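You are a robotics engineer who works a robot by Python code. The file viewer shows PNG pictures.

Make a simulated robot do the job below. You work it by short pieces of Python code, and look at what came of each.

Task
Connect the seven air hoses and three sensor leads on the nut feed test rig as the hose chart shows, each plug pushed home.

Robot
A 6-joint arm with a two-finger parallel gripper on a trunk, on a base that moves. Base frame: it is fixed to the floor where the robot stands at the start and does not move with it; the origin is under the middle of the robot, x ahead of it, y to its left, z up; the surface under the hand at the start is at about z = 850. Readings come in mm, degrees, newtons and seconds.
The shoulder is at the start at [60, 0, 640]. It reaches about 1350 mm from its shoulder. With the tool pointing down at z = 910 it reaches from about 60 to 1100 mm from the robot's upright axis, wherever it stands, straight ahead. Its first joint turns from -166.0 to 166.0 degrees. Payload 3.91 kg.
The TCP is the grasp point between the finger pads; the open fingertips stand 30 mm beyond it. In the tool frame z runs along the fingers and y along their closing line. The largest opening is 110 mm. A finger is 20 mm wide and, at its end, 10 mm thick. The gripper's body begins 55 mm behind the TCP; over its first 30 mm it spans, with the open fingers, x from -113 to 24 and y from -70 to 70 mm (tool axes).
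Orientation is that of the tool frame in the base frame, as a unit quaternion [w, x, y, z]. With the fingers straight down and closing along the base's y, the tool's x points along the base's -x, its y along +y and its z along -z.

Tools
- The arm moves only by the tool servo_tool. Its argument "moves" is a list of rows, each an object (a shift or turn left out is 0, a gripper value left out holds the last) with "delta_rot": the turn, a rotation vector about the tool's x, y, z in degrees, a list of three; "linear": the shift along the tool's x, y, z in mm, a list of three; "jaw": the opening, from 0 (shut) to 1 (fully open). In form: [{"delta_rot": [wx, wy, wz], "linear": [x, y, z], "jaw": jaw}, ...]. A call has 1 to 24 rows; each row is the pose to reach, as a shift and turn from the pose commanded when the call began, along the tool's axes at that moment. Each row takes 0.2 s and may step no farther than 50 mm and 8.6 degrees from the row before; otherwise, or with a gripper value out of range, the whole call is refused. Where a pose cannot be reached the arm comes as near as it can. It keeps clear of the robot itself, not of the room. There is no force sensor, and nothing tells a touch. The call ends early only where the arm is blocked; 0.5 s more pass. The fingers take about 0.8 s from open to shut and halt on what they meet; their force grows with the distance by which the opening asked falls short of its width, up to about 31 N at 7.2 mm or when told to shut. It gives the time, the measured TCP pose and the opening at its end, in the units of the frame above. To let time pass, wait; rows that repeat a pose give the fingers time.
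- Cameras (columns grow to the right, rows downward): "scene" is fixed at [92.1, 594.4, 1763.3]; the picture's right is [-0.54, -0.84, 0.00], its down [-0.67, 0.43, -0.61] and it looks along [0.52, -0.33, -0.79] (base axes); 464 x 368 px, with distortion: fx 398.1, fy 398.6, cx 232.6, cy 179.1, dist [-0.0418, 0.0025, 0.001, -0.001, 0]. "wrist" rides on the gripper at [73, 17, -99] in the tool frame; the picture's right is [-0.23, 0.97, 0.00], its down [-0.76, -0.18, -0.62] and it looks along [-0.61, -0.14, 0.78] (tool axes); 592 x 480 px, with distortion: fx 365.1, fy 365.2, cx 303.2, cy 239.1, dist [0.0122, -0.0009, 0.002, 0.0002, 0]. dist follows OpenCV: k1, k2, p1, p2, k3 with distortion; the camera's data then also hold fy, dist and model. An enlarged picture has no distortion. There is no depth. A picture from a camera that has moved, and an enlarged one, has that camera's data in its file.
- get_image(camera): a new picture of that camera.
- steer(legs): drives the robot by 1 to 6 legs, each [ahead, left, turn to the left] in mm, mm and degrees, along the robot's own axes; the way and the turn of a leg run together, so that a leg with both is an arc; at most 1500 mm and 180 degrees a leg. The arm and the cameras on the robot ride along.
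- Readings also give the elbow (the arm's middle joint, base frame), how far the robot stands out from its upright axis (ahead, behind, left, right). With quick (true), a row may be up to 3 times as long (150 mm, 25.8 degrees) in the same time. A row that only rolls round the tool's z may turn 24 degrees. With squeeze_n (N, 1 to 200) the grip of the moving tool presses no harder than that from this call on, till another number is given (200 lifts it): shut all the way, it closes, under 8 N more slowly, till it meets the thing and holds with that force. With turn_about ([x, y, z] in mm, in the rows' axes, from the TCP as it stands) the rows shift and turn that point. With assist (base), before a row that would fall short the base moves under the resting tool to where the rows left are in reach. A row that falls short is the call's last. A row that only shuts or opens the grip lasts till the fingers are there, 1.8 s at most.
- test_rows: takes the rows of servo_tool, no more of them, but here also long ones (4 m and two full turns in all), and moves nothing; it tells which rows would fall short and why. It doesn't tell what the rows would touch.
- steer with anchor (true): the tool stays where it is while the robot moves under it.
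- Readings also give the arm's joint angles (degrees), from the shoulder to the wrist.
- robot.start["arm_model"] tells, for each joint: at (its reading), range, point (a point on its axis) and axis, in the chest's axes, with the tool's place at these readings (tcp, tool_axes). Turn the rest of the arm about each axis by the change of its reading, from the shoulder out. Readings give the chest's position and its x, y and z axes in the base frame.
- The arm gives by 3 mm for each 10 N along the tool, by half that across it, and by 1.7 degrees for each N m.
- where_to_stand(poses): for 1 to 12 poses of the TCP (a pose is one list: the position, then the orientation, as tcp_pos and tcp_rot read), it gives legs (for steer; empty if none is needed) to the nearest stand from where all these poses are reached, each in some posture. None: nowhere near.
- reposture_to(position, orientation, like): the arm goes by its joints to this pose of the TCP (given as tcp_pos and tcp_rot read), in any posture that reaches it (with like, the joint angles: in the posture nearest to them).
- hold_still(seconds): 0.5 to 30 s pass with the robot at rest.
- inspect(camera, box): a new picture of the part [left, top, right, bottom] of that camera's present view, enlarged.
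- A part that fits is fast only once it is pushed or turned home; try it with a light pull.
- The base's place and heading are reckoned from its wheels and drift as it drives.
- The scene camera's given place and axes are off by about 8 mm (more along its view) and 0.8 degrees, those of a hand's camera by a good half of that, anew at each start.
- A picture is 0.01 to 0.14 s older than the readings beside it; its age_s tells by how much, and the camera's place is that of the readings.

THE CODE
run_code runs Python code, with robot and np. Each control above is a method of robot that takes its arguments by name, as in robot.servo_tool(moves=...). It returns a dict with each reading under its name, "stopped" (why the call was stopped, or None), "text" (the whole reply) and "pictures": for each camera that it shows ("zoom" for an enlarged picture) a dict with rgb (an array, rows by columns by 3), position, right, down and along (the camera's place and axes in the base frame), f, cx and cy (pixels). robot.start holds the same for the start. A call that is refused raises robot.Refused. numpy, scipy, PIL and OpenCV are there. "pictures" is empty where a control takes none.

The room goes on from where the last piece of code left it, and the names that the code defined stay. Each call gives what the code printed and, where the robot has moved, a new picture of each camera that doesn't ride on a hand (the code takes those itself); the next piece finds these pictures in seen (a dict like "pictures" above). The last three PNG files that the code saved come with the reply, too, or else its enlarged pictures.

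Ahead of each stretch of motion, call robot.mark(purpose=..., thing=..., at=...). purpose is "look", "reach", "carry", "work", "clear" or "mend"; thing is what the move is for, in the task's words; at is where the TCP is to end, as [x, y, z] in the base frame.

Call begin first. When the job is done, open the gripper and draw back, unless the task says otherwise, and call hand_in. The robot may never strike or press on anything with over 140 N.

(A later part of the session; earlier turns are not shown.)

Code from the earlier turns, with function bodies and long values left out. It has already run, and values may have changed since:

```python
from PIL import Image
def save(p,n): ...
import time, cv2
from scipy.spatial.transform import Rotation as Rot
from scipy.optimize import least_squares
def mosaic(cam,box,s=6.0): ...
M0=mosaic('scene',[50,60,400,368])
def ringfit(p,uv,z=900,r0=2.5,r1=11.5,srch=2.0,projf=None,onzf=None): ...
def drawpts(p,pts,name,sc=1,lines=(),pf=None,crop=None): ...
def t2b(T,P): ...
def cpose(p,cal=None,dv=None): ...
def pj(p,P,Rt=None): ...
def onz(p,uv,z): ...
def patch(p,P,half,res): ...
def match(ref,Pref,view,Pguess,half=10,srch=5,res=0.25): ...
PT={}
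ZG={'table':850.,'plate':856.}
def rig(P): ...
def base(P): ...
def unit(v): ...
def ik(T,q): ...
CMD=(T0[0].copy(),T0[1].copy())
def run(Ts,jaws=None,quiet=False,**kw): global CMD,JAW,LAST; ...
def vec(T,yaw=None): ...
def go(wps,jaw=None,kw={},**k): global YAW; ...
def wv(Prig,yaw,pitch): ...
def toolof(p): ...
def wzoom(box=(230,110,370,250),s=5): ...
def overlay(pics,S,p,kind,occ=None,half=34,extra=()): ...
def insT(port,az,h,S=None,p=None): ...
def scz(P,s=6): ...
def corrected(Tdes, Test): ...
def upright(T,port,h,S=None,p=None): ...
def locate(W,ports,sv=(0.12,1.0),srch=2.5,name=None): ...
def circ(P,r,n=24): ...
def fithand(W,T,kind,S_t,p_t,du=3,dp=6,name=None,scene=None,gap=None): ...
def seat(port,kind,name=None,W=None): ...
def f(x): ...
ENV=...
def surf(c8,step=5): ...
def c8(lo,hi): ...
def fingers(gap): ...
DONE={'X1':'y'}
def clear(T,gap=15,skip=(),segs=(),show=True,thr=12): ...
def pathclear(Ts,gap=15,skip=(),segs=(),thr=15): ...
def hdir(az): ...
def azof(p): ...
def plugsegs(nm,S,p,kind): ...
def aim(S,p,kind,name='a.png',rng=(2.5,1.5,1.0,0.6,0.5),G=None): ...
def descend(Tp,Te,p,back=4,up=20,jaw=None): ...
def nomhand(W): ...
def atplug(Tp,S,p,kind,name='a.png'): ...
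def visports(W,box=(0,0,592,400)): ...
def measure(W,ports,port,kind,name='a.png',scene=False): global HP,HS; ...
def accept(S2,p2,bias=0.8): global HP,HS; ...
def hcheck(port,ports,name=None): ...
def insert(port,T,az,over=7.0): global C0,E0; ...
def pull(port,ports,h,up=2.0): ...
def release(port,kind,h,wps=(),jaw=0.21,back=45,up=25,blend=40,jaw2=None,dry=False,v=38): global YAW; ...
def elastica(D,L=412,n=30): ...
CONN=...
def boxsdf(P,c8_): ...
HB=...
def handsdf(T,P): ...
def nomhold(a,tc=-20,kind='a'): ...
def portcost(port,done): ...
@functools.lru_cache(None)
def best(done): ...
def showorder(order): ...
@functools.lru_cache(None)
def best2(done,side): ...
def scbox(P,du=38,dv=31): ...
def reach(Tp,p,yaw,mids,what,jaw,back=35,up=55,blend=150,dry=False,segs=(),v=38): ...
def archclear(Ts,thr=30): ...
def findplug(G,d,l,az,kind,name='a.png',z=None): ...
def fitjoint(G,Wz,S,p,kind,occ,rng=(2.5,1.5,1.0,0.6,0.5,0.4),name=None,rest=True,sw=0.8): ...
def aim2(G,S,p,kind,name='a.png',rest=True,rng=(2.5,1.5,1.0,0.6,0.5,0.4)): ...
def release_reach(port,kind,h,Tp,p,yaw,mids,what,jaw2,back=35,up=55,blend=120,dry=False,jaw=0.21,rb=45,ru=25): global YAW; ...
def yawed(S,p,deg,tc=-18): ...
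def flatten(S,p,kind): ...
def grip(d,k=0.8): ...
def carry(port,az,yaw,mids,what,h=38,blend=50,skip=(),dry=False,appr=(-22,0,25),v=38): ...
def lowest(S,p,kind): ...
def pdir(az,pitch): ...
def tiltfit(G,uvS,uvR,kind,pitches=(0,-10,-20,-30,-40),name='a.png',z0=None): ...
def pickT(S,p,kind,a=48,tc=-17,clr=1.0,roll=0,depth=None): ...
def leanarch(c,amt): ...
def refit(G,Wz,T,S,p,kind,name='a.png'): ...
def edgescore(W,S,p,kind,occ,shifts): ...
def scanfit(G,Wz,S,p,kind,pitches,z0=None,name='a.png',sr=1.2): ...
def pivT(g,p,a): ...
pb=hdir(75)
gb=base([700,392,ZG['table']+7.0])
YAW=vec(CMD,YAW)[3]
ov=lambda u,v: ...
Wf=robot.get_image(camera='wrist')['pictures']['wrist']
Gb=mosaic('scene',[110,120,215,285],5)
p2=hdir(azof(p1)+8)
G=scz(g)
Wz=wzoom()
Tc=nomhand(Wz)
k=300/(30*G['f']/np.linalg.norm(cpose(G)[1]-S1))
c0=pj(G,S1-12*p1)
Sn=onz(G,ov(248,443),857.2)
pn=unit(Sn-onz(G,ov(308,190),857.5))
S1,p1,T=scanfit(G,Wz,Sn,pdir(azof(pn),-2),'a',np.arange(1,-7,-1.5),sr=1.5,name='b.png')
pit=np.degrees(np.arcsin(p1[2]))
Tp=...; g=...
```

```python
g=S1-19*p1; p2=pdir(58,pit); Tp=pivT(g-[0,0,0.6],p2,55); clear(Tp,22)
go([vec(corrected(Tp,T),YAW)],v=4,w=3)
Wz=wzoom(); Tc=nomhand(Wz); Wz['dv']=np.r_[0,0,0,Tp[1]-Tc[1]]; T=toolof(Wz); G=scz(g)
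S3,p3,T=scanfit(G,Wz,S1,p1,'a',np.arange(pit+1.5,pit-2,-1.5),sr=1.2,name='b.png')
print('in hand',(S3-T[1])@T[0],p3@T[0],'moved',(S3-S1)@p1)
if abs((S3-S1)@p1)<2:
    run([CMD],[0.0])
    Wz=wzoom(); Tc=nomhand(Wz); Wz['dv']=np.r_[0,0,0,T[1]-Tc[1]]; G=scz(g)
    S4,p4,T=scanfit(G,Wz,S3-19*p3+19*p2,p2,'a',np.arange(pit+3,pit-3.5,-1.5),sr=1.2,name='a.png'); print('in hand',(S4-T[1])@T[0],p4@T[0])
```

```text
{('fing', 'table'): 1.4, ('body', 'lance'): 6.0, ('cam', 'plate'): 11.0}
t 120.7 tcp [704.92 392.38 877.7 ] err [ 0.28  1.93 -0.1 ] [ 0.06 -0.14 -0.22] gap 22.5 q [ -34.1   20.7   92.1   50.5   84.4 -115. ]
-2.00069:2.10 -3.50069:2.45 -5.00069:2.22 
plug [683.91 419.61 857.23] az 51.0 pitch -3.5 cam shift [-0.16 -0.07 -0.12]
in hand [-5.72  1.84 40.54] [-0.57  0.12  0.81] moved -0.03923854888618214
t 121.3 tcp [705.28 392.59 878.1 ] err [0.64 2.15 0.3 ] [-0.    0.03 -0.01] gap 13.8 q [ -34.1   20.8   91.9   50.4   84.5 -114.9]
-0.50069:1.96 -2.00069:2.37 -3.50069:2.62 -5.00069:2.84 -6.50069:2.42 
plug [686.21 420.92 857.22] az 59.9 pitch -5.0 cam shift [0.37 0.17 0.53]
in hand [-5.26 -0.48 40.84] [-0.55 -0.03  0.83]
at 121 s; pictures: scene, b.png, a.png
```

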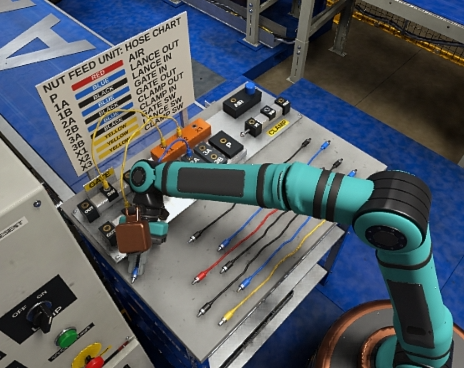

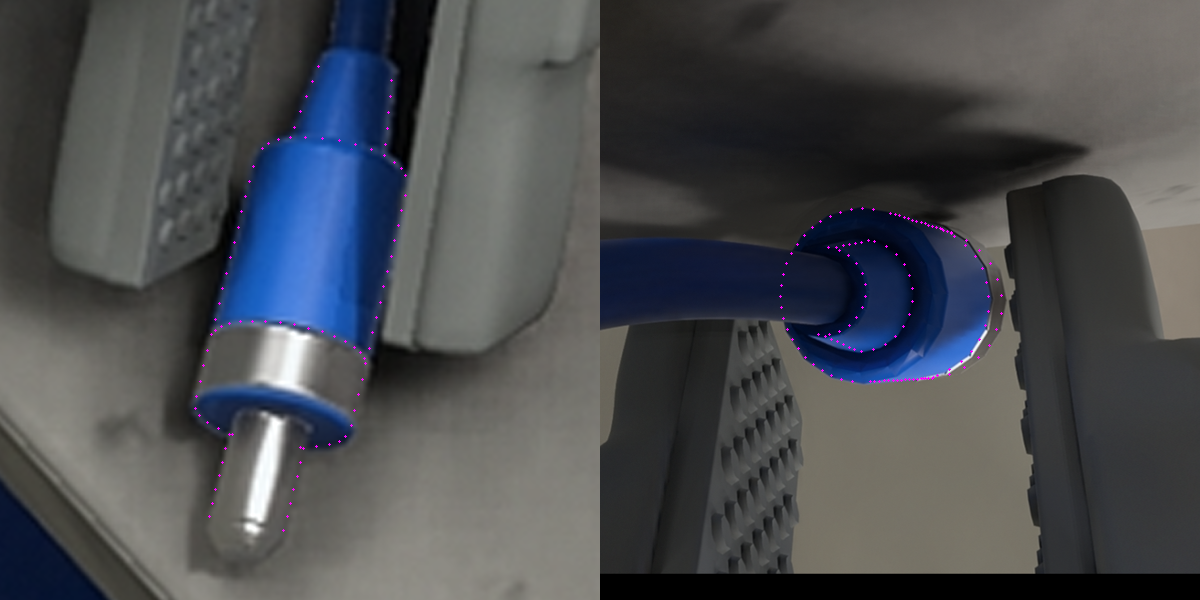

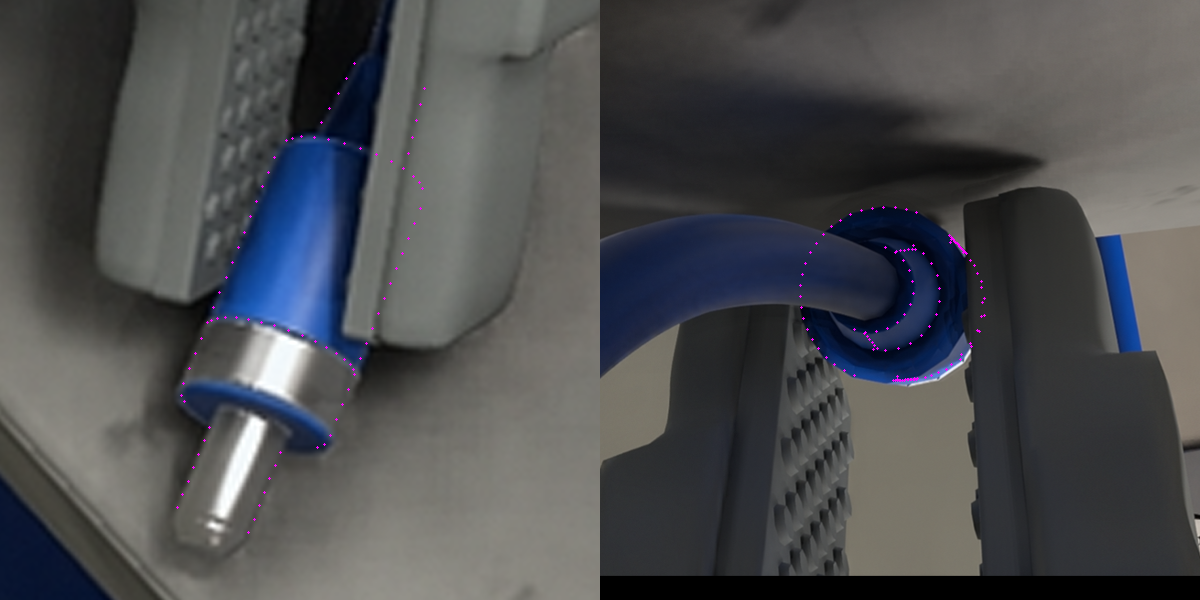

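```python
HS,HP=(S4-T[1])@T[0],p4@T[0]; HS[1]=0; HP=unit([HP[0],0,HP[2]])
c=vec(CMD,YAW); mids=[c+np.r_[base([-5,-10,60]),5,0,10],wv([745,280,995],170,12)]
W,PP=carry('GIN',-4,190,mids,'blue hose plug',appr=(-50,0,14))
Gb=mosaic('scene',[80,80,215,240],4); save(Gb,'a.png')
```

```text
16 rows {} joint margin [125.  97.  57. 117.  24.  12.] min|J5| 49.0 max step [2. 2. 4. 7. 6. 8.]
arches {'X1': (10, 15), 'X2': (-14, 15)}
t 125.1 tcp [906.76 249.75 972.9 ] err [0.76 0.16 0.72] [-0.37  0.   -0.17] gap 13.7 q [ -33.1   18.    81.2  -11.6   48.8 -159.5]
{'GOUT': 10.3}
at 125 s; pictures: scene, b.png, a.png
```

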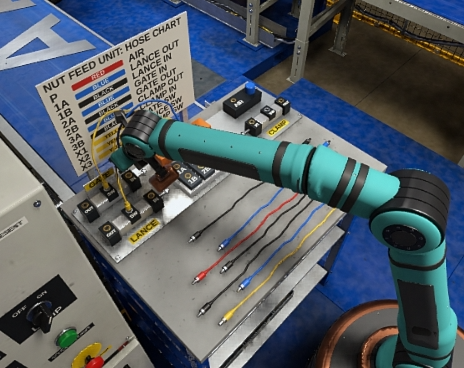

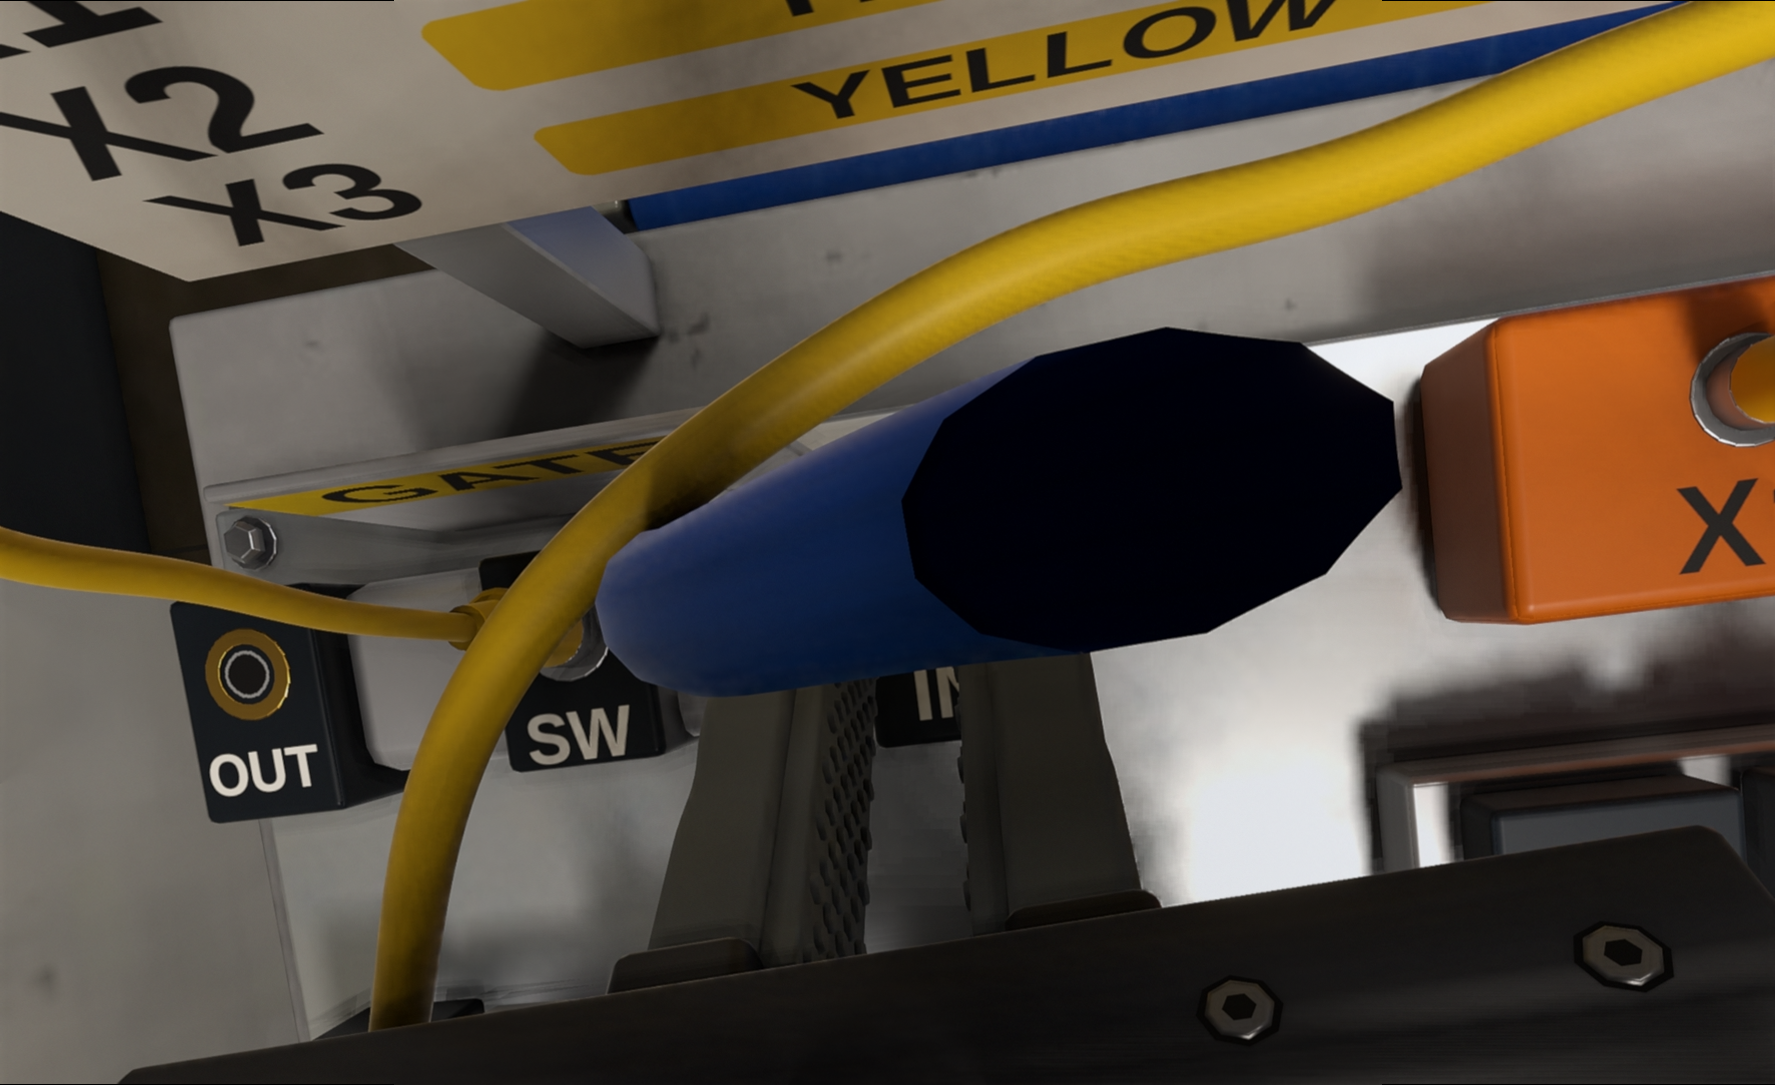

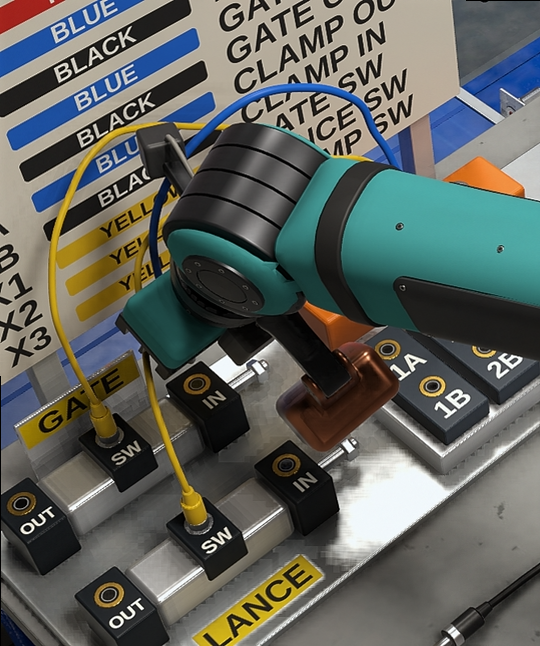

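```python
S2,p2=fithand(Wz,T,'a',HS,HP,du=2,dp=4.5,name='a.png'); print(HS,HP)
def locate2(W,ports,texts,sv=(0.12,1.0),srch=2.5):
    W['dv']=np.zeros(6); F={}
    for it_ in range(2):
        ob=[]
        for k,rr in ports.items():
            uv,c2=ringfit(W,pj(W,PT[k]),z=PT[k][2],srch=srch if it_==0 else 0.8,r1=rr,projf=pj,onzf=onz); ob.append((k,PT[k],uv,c2,0.6))
        for k,(d,l,dz,half) in texts.items():
            P=base([d,l,ZG['air']-0.3+dz]); uv,c=match(M0,P,W,P,half=half,srch=4 if it_==0 else 1.5,res=0.2)
            if c>0.7: ob.append((k,P,uv,c,1.2))
            elif it_: print('no match',k,c)
        f=lambda x:np.concatenate([np.ravel([(pj(W,P,cpose(W,None,x))-uv)/(s*W['f']/1095) for k,P,uv,c,s in ob]),x[:3]/sv[0],x[3:]/sv[1]])
        W['dv']=least_squares(f,np.zeros(6),loss='soft_l1',f_scale=2).x
    print('dv',W['dv'],{k:(round(float(c),2),round(float(np.linalg.norm(onz(W,uv,P[2])-P)),2)) for k,P,uv,c,s in ob}); return ob
_loc0=locate
def locate(W,ports,sv=(0.12,1.0),srch=2.5,name=None):
    tx={k:v for k,v in ports.items() if isinstance(v,tuple)}
    if not tx: return _loc0(W,ports,sv,srch,name)
    return locate2(W,{k:v for k,v in ports.items() if k not in tx},tx,sv,srch)
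PP={'GOUT':10.3,'sw':(904,320,6,7),'X':(914,119,0,7),'out':(902,392,0,7)}
locate(W,PP); Tn=toolof(W); print('off',rig(Tn[1]-CMD[1]),rig(np.degrees(Rot.from_matrix(Tn[0]@CMD[0].T).as_rotvec())))
print('tip',rig(t2b(Tn,HS+12*HP)-PT['GIN']),rig(t2b(Tn,S2+12*p2)-PT['GIN']))
```

```text
grid a 56.6 u -0.05 y 0.3 score 2.84 (alt a 53.6: 2.51) -> a 56.3 S [-5.35  0.2  40.63] side -0.3
[-5.26  0.   40.84] [-0.55  0.    0.83]
Traceback (most recent call last):
  File "code94", line 21, in <module>
    locate(W,PP); Tn=toolof(W); print('off',rig(Tn[1]-CMD[1]),rig(np.degrees(Rot.from_matrix(Tn[0]@CMD[0].T).as_rotvec())))
    ~~~~~~^^^^^^
  File "code94", line 19, in locate
    return locate2(W,{k:v for k,v in ports.items() if k not in tx},tx,sv,srch)
  File "code94", line 9, in locate2
    P=base([d,l,ZG['air']-0.3+dz]); uv,c=match(M0,P,W,P,half=half,srch=4 if it_==0 else 1.5,res=0.2)
                                         ~~~~~^^^^^^^^^^^^^^^^^^^^^^^^^^^^^^^^^^^^^^^^^^^^^^^^^^^^^^
  File "code9", line 26, in match
    a=hp(patch(ref,Pref,half+6,res),res); m=int(6/res); a=a[m:-m,m:-m]
TypeError: 'numpy.ndarray' object is not callable
at 125 s; pictures: a.png
```

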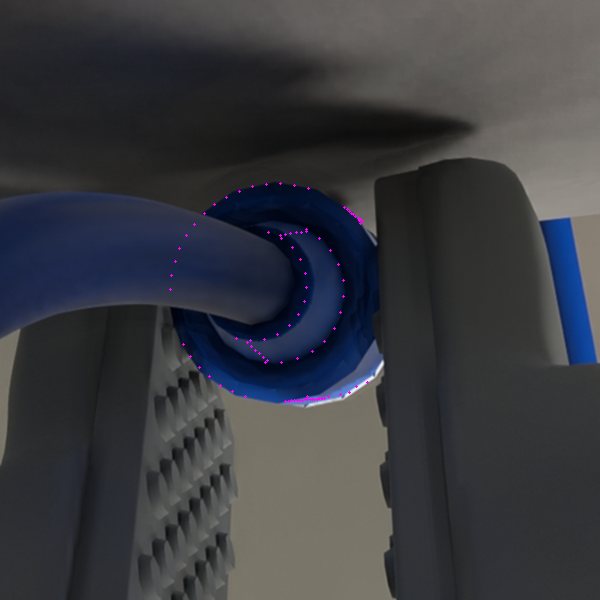

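```python
def hipass(im,res):
    g=im.astype(np.float32).mean(2); return cv2.GaussianBlur(g,(0,0),0.4/res)-cv2.GaussianBlur(g,(0,0),4/res)
def match(ref,Pref,view,Pguess,half=10,srch=5,res=0.25):
    a=hipass(patch(ref,Pref,half+6,res),res); m=int(6/res); a=a[m:-m,m:-m]
    b=hipass(patch(view,Pguess,half+srch+6,res),res)[m:-m,m:-m]
    c=cv2.matchTemplate(b,a,cv2.TM_CCOEFF_NORMED); i,j=np.unravel_index(c.argmax(),c.shape)
    if not(0<i<c.shape[0]-1 and 0<j<c.shape[1]-1): return pj(view,Pguess),0.
    di=0.5*(c[i-1,j]-c[i+1,j])/(c[i-1,j]-2*c[i,j]+c[i+1,j]); dj=0.5*(c[i,j-1]-c[i,j+1])/(c[i,j-1]-2*c[i,j]+c[i,j+1])
    return pj(view,Pguess-np.array([(i+di)*res-srch,(j+dj)*res-srch,0])),float(c.max())
locate(W,PP); Tn=toolof(W); print('off',rig(Tn[1]-CMD[1]),rig(np.degrees(Rot.from_matrix(Tn[0]@CMD[0].T).as_rotvec())))
print('tip',rig(t2b(Tn,HS+12*HP)-PT['GIN']),rig(t2b(Tn,S2+12*p2)-PT['GIN']))
drawpts(W,list(circ(PT['X1'],9.5))+list(circ(PT['GSW'],9.5))+list(circ(PT['GOUT'],9.5)),'a.png',pf=pj,crop=(0,250,1775,900))
```

```text
dv [ 0.04  0.02  0.12 -0.34 -0.14 -0.14] {'GOUT': (4.83, 0.12), 'sw': (0.94, 0.21), 'X': (0.96, 0.03), 'out': (0.99, 0.23)}
off [-1.4  -0.72  0.55] [-0.38  0.03 -0.01]
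tip [ 0.07 -1.05 25.93] [-0.17 -1.19 26.06]
at 125 s; pictures: a.png
```

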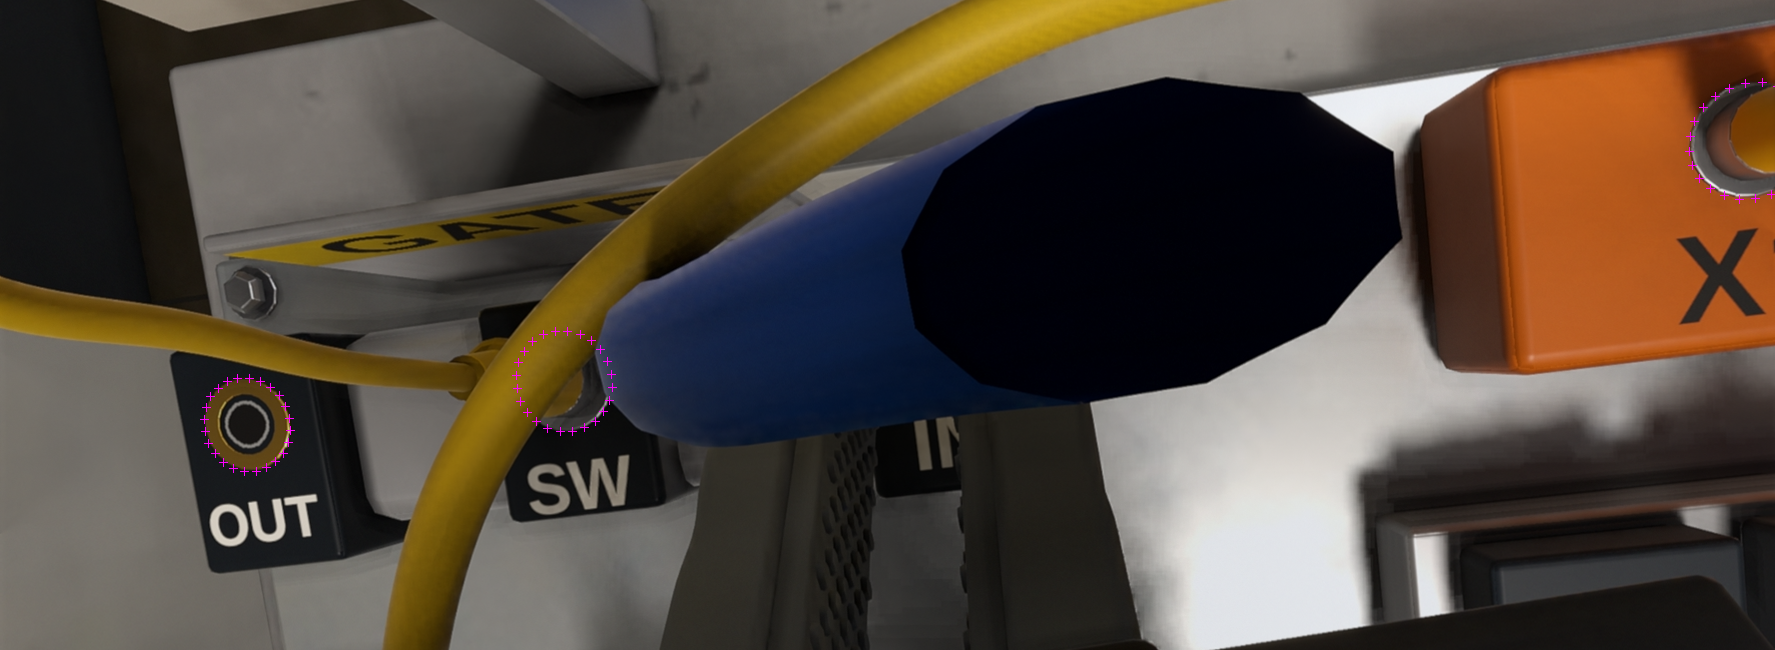

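```python
T=Tn; HS=(HS+S2)/2
c=clear(upright(T,'GIN',0),14,thr=9); assert min(c.values())>3
insert('GIN',T,-4)
PP={'GOUT':10.3,'sw':(904,320,6,7),'out':(902,392,0,7)}
W,T,h=hcheck('GIN',PP)
```

```text
{('fing', 'gate'): 5.9, ('copper', 'lance'): 8.3}
{('fing', 'gate'): 4.9}
t 127.0 tcp [906.11 250.02 934.7 ] err [-1.77 -0.53  7.53] [-0.2  -0.71 -0.24] gap 13.7 q [ -33.1   18.3   84.9  -12.4   44.  -158. ]
dv [ 0.06 -0.02  0.1   0.35  0.19  0.27] {'GOUT': (6.52, 0.11), 'sw': (0.92, 0.21), 'out': (0.78, 0.23)}
  h [ 0.46 -0.28  0.91] defl [-3.37 -1.18  8.19] [-0.25 -0.81 -0.13]
at 127 s; pictures: scene, w.png
```

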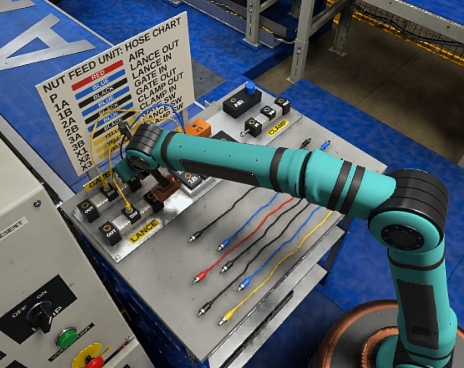

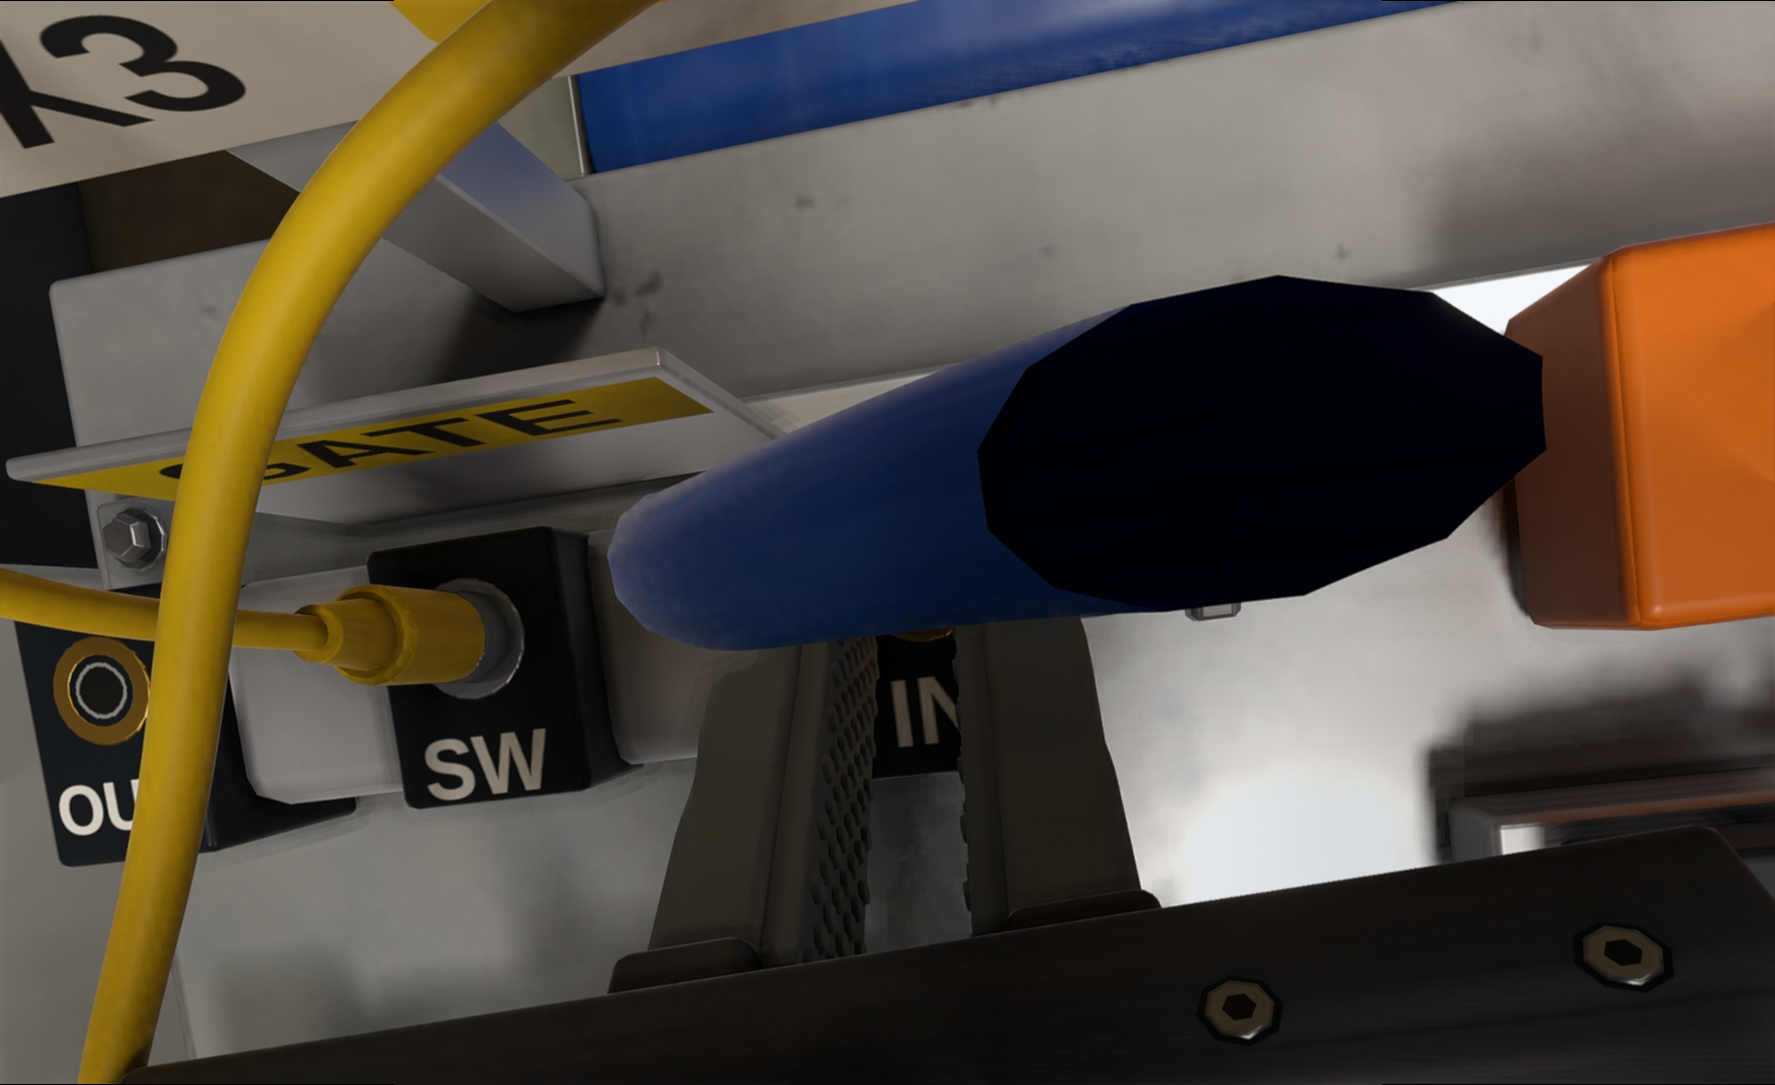

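```python
PP={'GOUT':8,'sw':(904,320,6,7)}
W,T,h2=pull('GIN',PP,h[2])
G=scz(base([662,-230,857])); S1,p1=findplug(G,662,-239,-90,'a')
AG=54; TC=-20.5; Tp=pickT(S1,p1,'a',a=AG,tc=TC); clear(Tp,23); hs_,hp_=(S1-Tp[1])@Tp[0],p1@Tp[0]
DONE['GIN']='a'
for az in (-60,-70,-80,-90): print(az,ik(insT('2B',az,0,hs_,hp_),np.array([-10,20,80,34,66,110.])).round(),end=' '); clear(insT('2B',az,0,hs_,hp_),23,thr=14)
del DONE['GIN']
```

```text
t 127.6 tcp [906.66 250.19 935.  ] err [ 1.21 -0.19 -2.09] [-0.33 -0.08 -0.42] gap 13.7 q [ -33.1   18.4   84.5  -12.    45.  -158.3]
dv [ 0.02 -0.03  0.07  0.82 -0.4  -0.02] {'GOUT': (8.56, 0.05), 'sw': (0.93, 0.23)}
  h [ 0.52 -0.49  1.33] defl [-0.34 -1.12 -1.03] [-0.41  0.03 -0.13]
plug [ 666.17 -240.84  857.05] az -93.1
{('fing', 'table'): 0.6, ('cam', 'table'): 11.4}
-60 [-12.   9.  98.  37.  60. 103.] {('fing', 'valves'): 8.2, ('copper', 'Pblk'): 12.4}
-70 [-11.  11.  95.  38.  67.  94.] {('copper', 'Pblk'): 7.3, ('fing', 'valves'): 8.2}
-80 [-11.  13.  92.  38.  73.  86.] {('copper', 'Pblk'): 3.6, ('fing', 'valves'): 8.2}
-90 [-11.  16.  89.  37.  80.  79.] {('copper', 'Pblk'): 3.6, ('fing', 'valves'): 8.2}
at 128 s; pictures: scene, w.png, a.png
```

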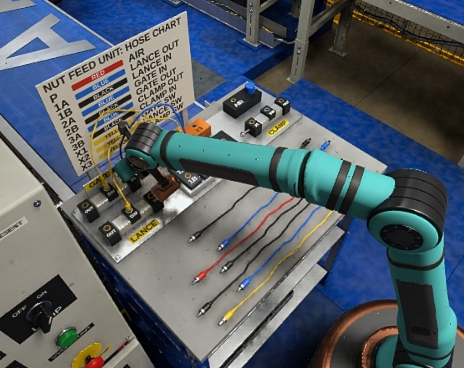

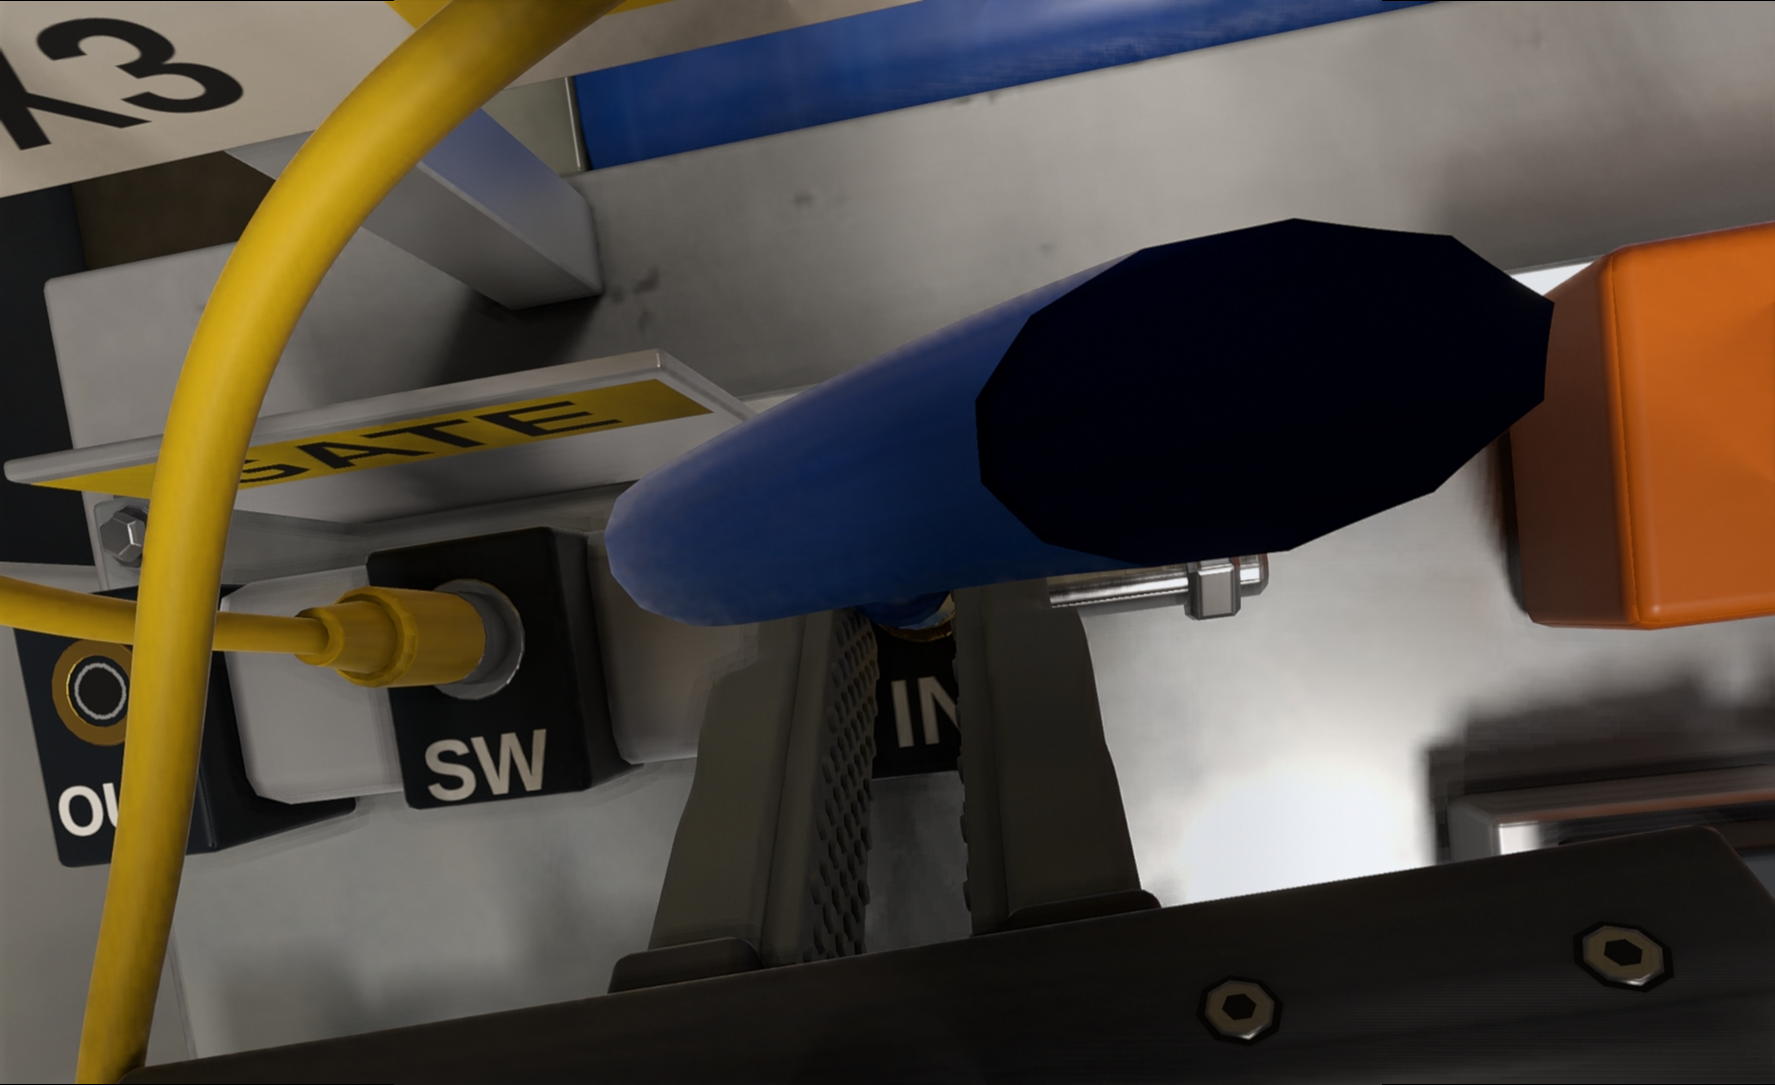

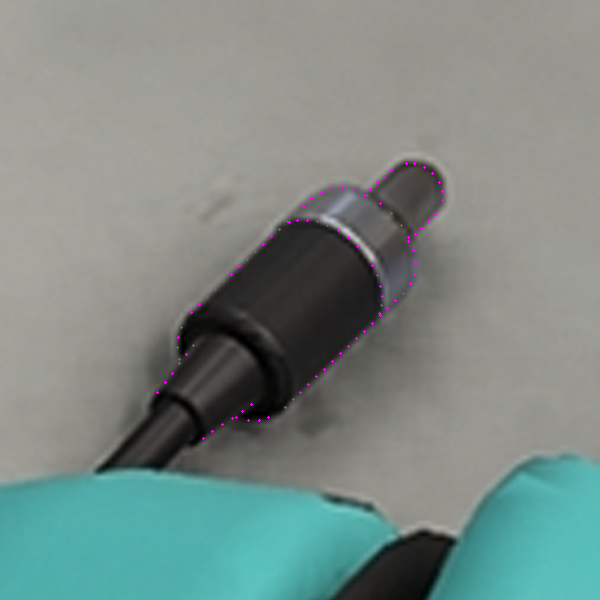

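```python
import inspect as _i
print(DONE, YAW, rig(CMD[1]))
```

```text
{'X1': 'y', 'GSW': 'y', 'X2': 'y', 'LSW': 'y', '2A': 'a'} 197.83922003848866 [905.45 250.38 937.09]
at 128 s; pictures: none, as the robot has not moved
```

```python
Gf=mosaic('scene',[0,0,464,368],3); save(Gf,'a.png')
W=mosaic('wrist',[0,0,592,480],2); save(W,'b.png')
```

```text
at 128 s; pictures: a.png, b.png
```

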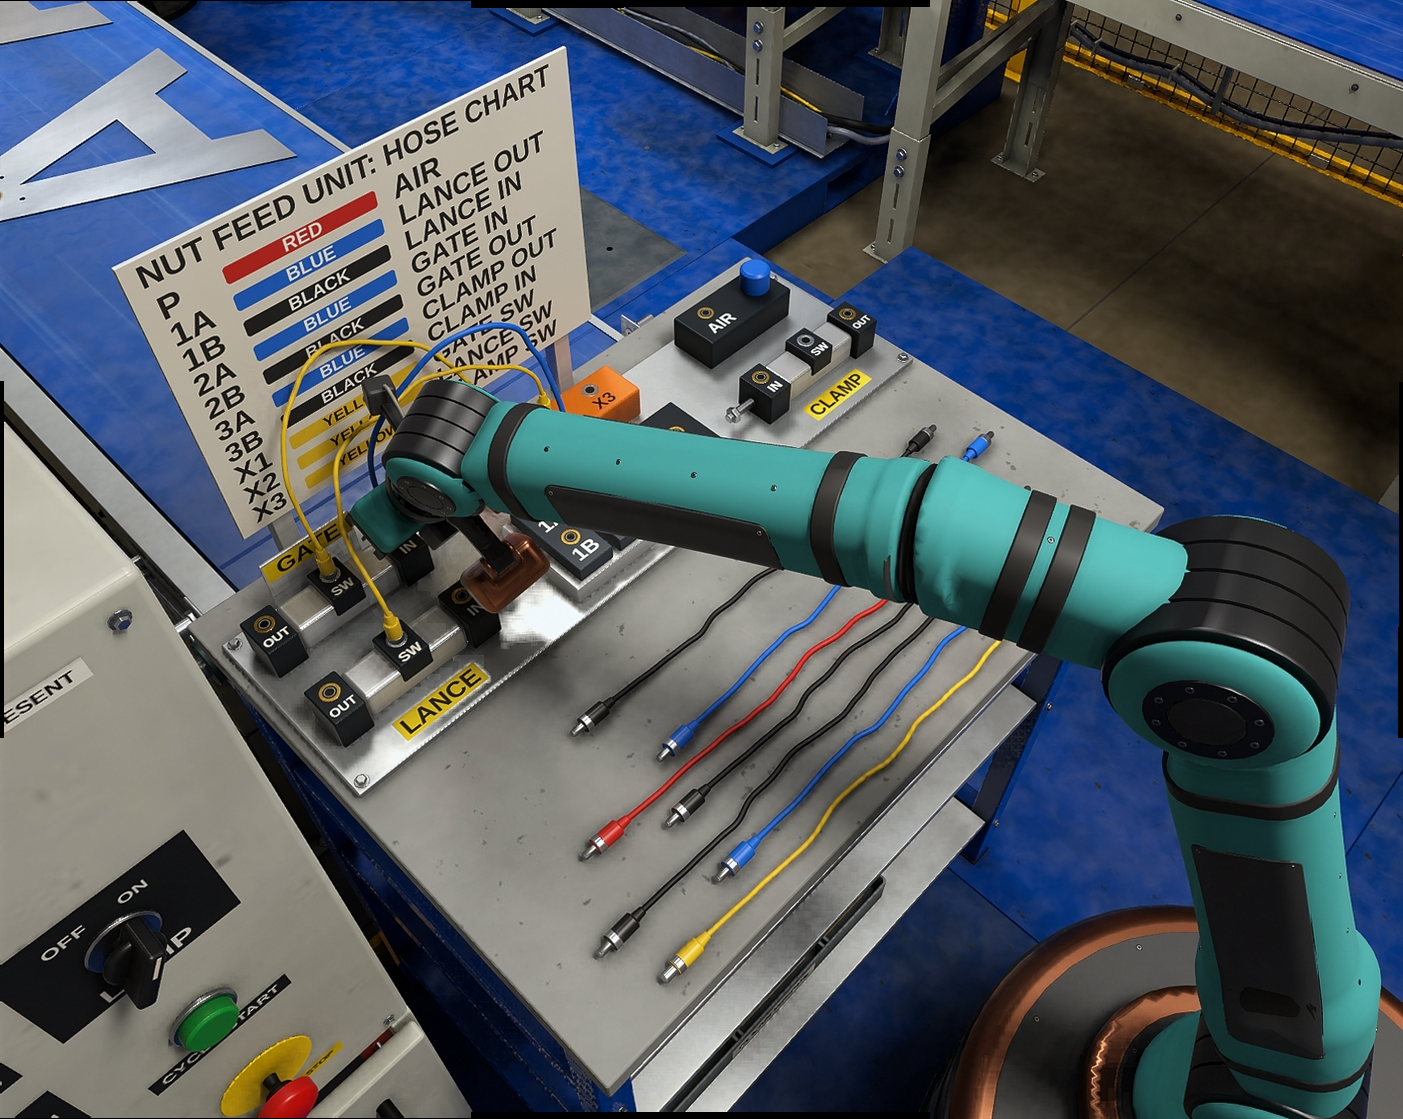

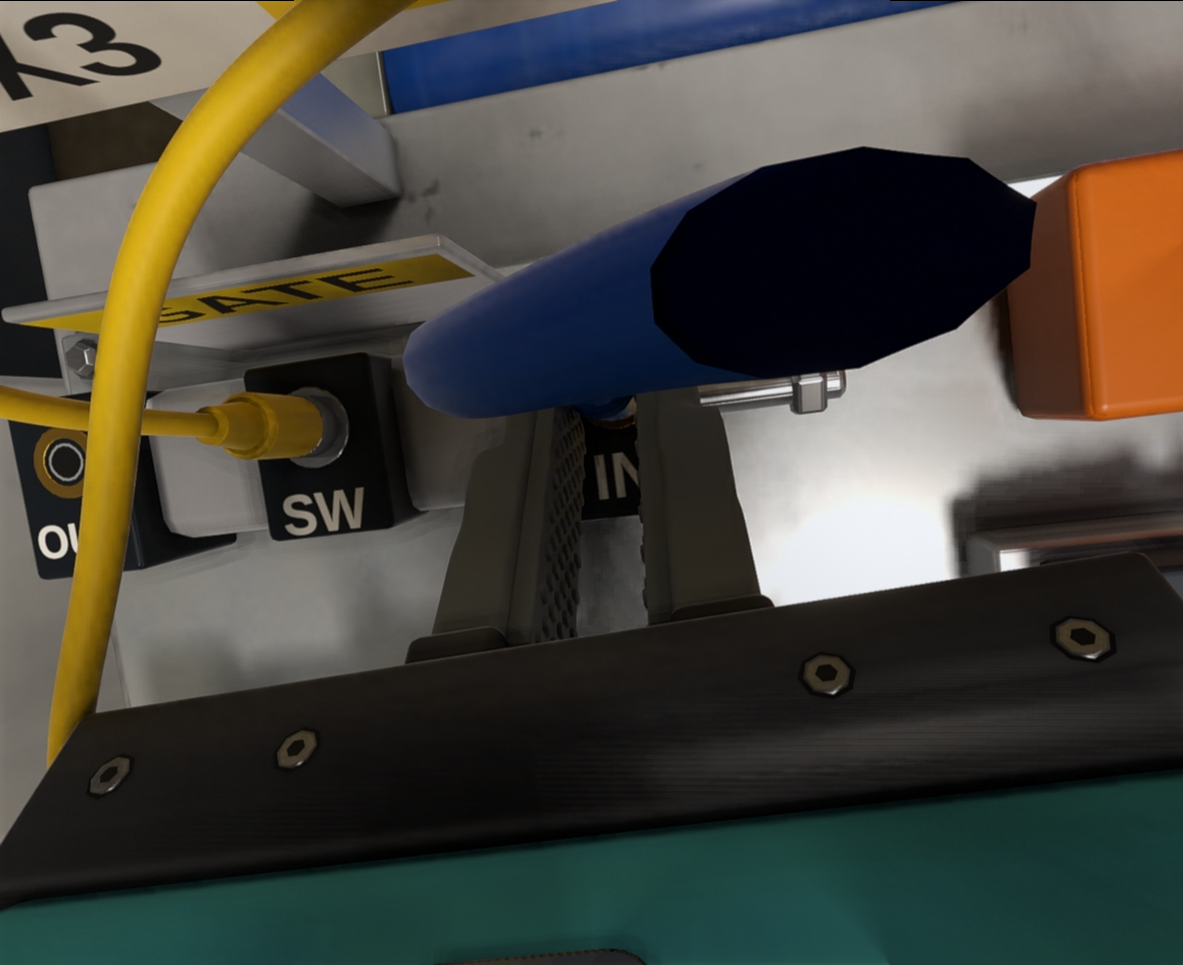

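```python
print(HB, ENV, CONN)
release_reach('GIN','a',h2[2],Tp,p1,-76,[wv([730,230,1040],140,10),wv([650,20,1020],0,-15)],'right plug of a black hose (for 2B)',0.21,dry=True)
print(rig(Tp[1]),vec(Tp,-76)[3:],AG,TC)
Z=scz(PT['GIN']+[0,0,120]); Z=mosaic('scene',[70,90,200,220],6); save(Z,'a.png')
```

```text
[array([[-118.39,  -20.15,  -93.8 ],
       [-113.13,   -7.43,  -39.18],
       [-119.12,   39.91, -107.73],
       [-113.85,   52.63,  -53.1 ],
       [ -80.6 ,  -20.52,  -97.36],
       [ -75.33,   -7.8 ,  -42.73],
       [ -81.32,   39.54, -111.28],
       [ -76.06,   52.27,  -56.66]]), array([[ 100.72,   15.15, -113.13],
       [  85.75,   11.24,  -93.82],
       [  84.68,    5.93, -127.44],
       [  69.71,    2.03, -108.13],
       [  91.43,   35.98, -116.13],
       [  76.45,   32.08,  -96.82],
       [  75.39,   26.77, -130.43],
       [  60.41,   22.87, -111.12]]), array([[  35.,   10., -128.],
       [  35.,   10., -112.],
       [  35.,   22., -128.],
       [  35.,   22., -112.],
       [  70.,   10., -128.],
       [  70.,   10., -112.],
       [  70.,   22., -128.],
       [  70.,   22., -112.]]), array([[ -24.,  -56., -100.],
       [ -24.,  -56.,  -55.],
       [ -24.,   56., -100.],
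       [ -24.,   56.,  -55.],
       [  24.,  -56., -100.],
       [  24.,  -56.,  -55.],
       [  24.,   56., -100.],
       [  24.,   56.,  -55.]]), array([[ -48.,  -28., -105.],
       [ -48.,  -28.,  -68.],
       [ -48.,   28., -105.],
       [ -48.,   28.,  -68.],
       [ -24.,  -28., -105.],
       [ -24.,  -28.,  -68.],
       [ -24.,   28., -105.],
       [ -24.,   28.,  -68.]]), array([[-11., -26., -55.],
       [-11., -26.,  30.],
       [-11.,  26., -55.],
       [-11.,  26.,  30.],
       [ 11., -26., -55.],
       [ 11., -26.,  30.],
       [ 11.,  26., -55.],
       [ 11.,  26.,  30.]]), array([[ -90.,  -12., -140.],
       [ -90.,  -12., -110.],
       [ -90.,   14., -140.],
       [ -90.,   14., -110.],
       [ -30.,  -12., -140.],
       [ -30.,  -12., -110.],
       [ -30.,   14., -140.],
       [ -30.,   14., -110.]])] {'table': [425, 1003, -325, 437, 700, 850.1], 'plate': [748, 961, -322, 426, 800, 858.3], 'mbase': [764, 875, -60, 167, 800, 878], 'valves': [768, 868, 17, 156, 800, 898.3], 'Pblk': [770, 864, -55, 2, 800, 898.3], 'X': [902, 953, -46, 152, 800, 898.3], 'AIRb': [896, 953, -276, -149, 800, 898.3], 'knob': [907, 943, -268, -232, 800, 935], 'lance': [793, 838, 236, 409, 800, 898.3], 'lsw': [798, 838, 305, 336, 800, 904.2], 'lrod': [806, 824, 196, 236, 800, 887], 'gate': [893, 938, 236, 409, 800, 898.3], 'gsw': [898, 938, 305, 336, 800, 904.2], 'grod': [906, 924, 196, 236, 800, 887], 'clamp': [792, 838, -303, -131, 800, 898.3], 'csw': [797, 838, -233, -202, 800, 904.2], 'crod': [806, 824, -131, -91, 800, 887], 'sign': [942, 950, 281, 369, 800, 942], 'chart': [982, 1000, -45, 360, 850, 1300], 'cab': [300, 1100, 480, 900, 0, 1500]} {'X1': ('X1', 'GSW'), 'X2': ('X2', 'LSW'), 'X3': ('X3', 'CSW'), 'P': ('P', 'AIR'), '1A': ('1A', 'LOUT'), '1B':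 ('1B', 'LIN'), '2A': ('2A', 'GIN'), '2B': ('2B', 'GOUT'), '3A': ('3A', 'COUT'), '3B': ('3B', 'CIN')}
38 rows {} joint margin [127.  77.  35. 107.  27.  13.] min|J5| 46.0 max step [ 1.  2.  2.  7.  6. 10.]
arches {'X2': (20, 0)}
[[ 899.  250.  953.  198.   -0.   33.]
 [ 842.  244. 1009.  183.   -0.   27.]
 [ 783.  236. 1025.  160.   -0.   18.]
 [ 737.  220. 1036.  137.   -0.   10.]
 [ 715.  190. 1036.  113.    0.    5.]
 [ 701.  153. 1033.   89.    0.    1.]
 [ 687.  117. 1029.   65.    0.   -3.]
 [ 673.   81. 1026.   41.    0.   -8.]
 [ 660.   44. 1022.   17.    0.  -12.]
 [ 653.    0. 1009.   -7.    0.  -20.]
 [ 655.  -54.  985.  -29.    0.  -30.]
 [ 659. -109.  959.  -50.    0.  -42.]
 [ 663. -160.  934.  -70.    0.  -52.]]
[ 664.04 -202.    876.47] [-73.03   0.   -54.  ] 54 -20.5
at 128 s; pictures: a.png
```

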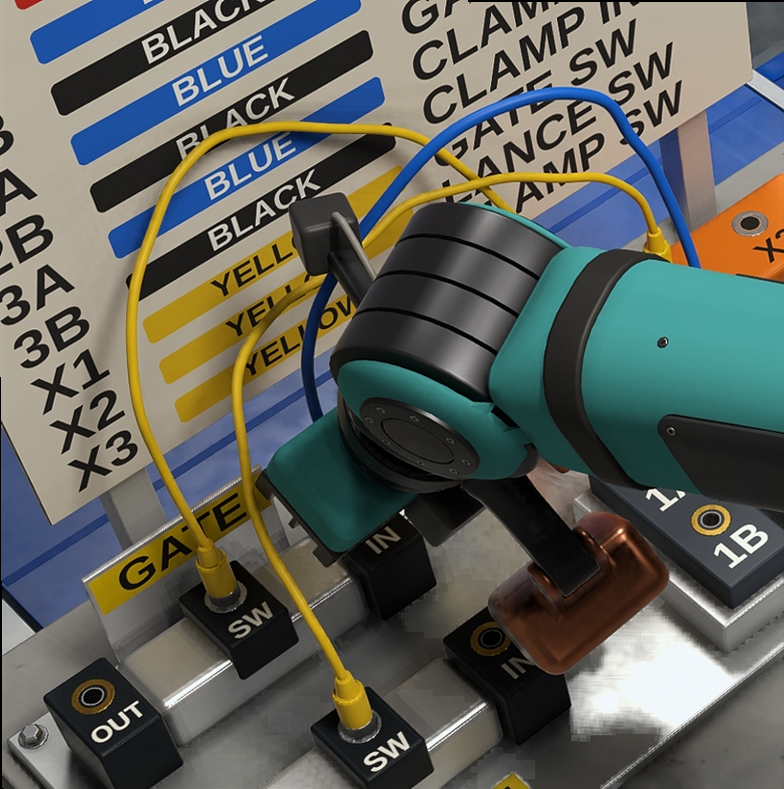

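```python
release_reach('GIN','a',h2[2],Tp,p1,-76,[wv([730,230,1040],140,10),wv([650,20,1020],0,-15)],'right plug of a black hose (for 2B)',0.21)
_=seat('GIN','a','b.png'); _=seat('2A','a')
Te,S1,p1,Wz=aim2(G,S1,p1,'a',rest=True)
Gf=mosaic('scene',[60,70,330,300],4); save(Gf,'w.png')
```

```text
38 rows {} joint margin [127.  77.  35. 107.  27.  13.] min|J5| 46.0 max step [ 1.  2.  2.  7.  6. 10.]
arches {'X2': (20, 0)}
t 137.8 tcp [ 662.99 -166.62  931.3 ] err [-0.64  0.43  0.43] [-0.12 -0.37 -0.16] gap 23.7 q [-15.2   2.5 111.1 -57.1  75.  109.1]
GIN seat [-0.02 -0.02 -0.93] [-0.33  0.05]
2A seat [ 0.02  0.03 -0.69] [-0.28 -0.17]
plug [ 666.19 -240.75  857.05] az -93.4 pitch -0.1 cam shift [ 0.09 -0.31  0.27] off [-1.3  -0.18  1.41]
at 138 s; pictures: scene, b.png, a.png, w.png
```

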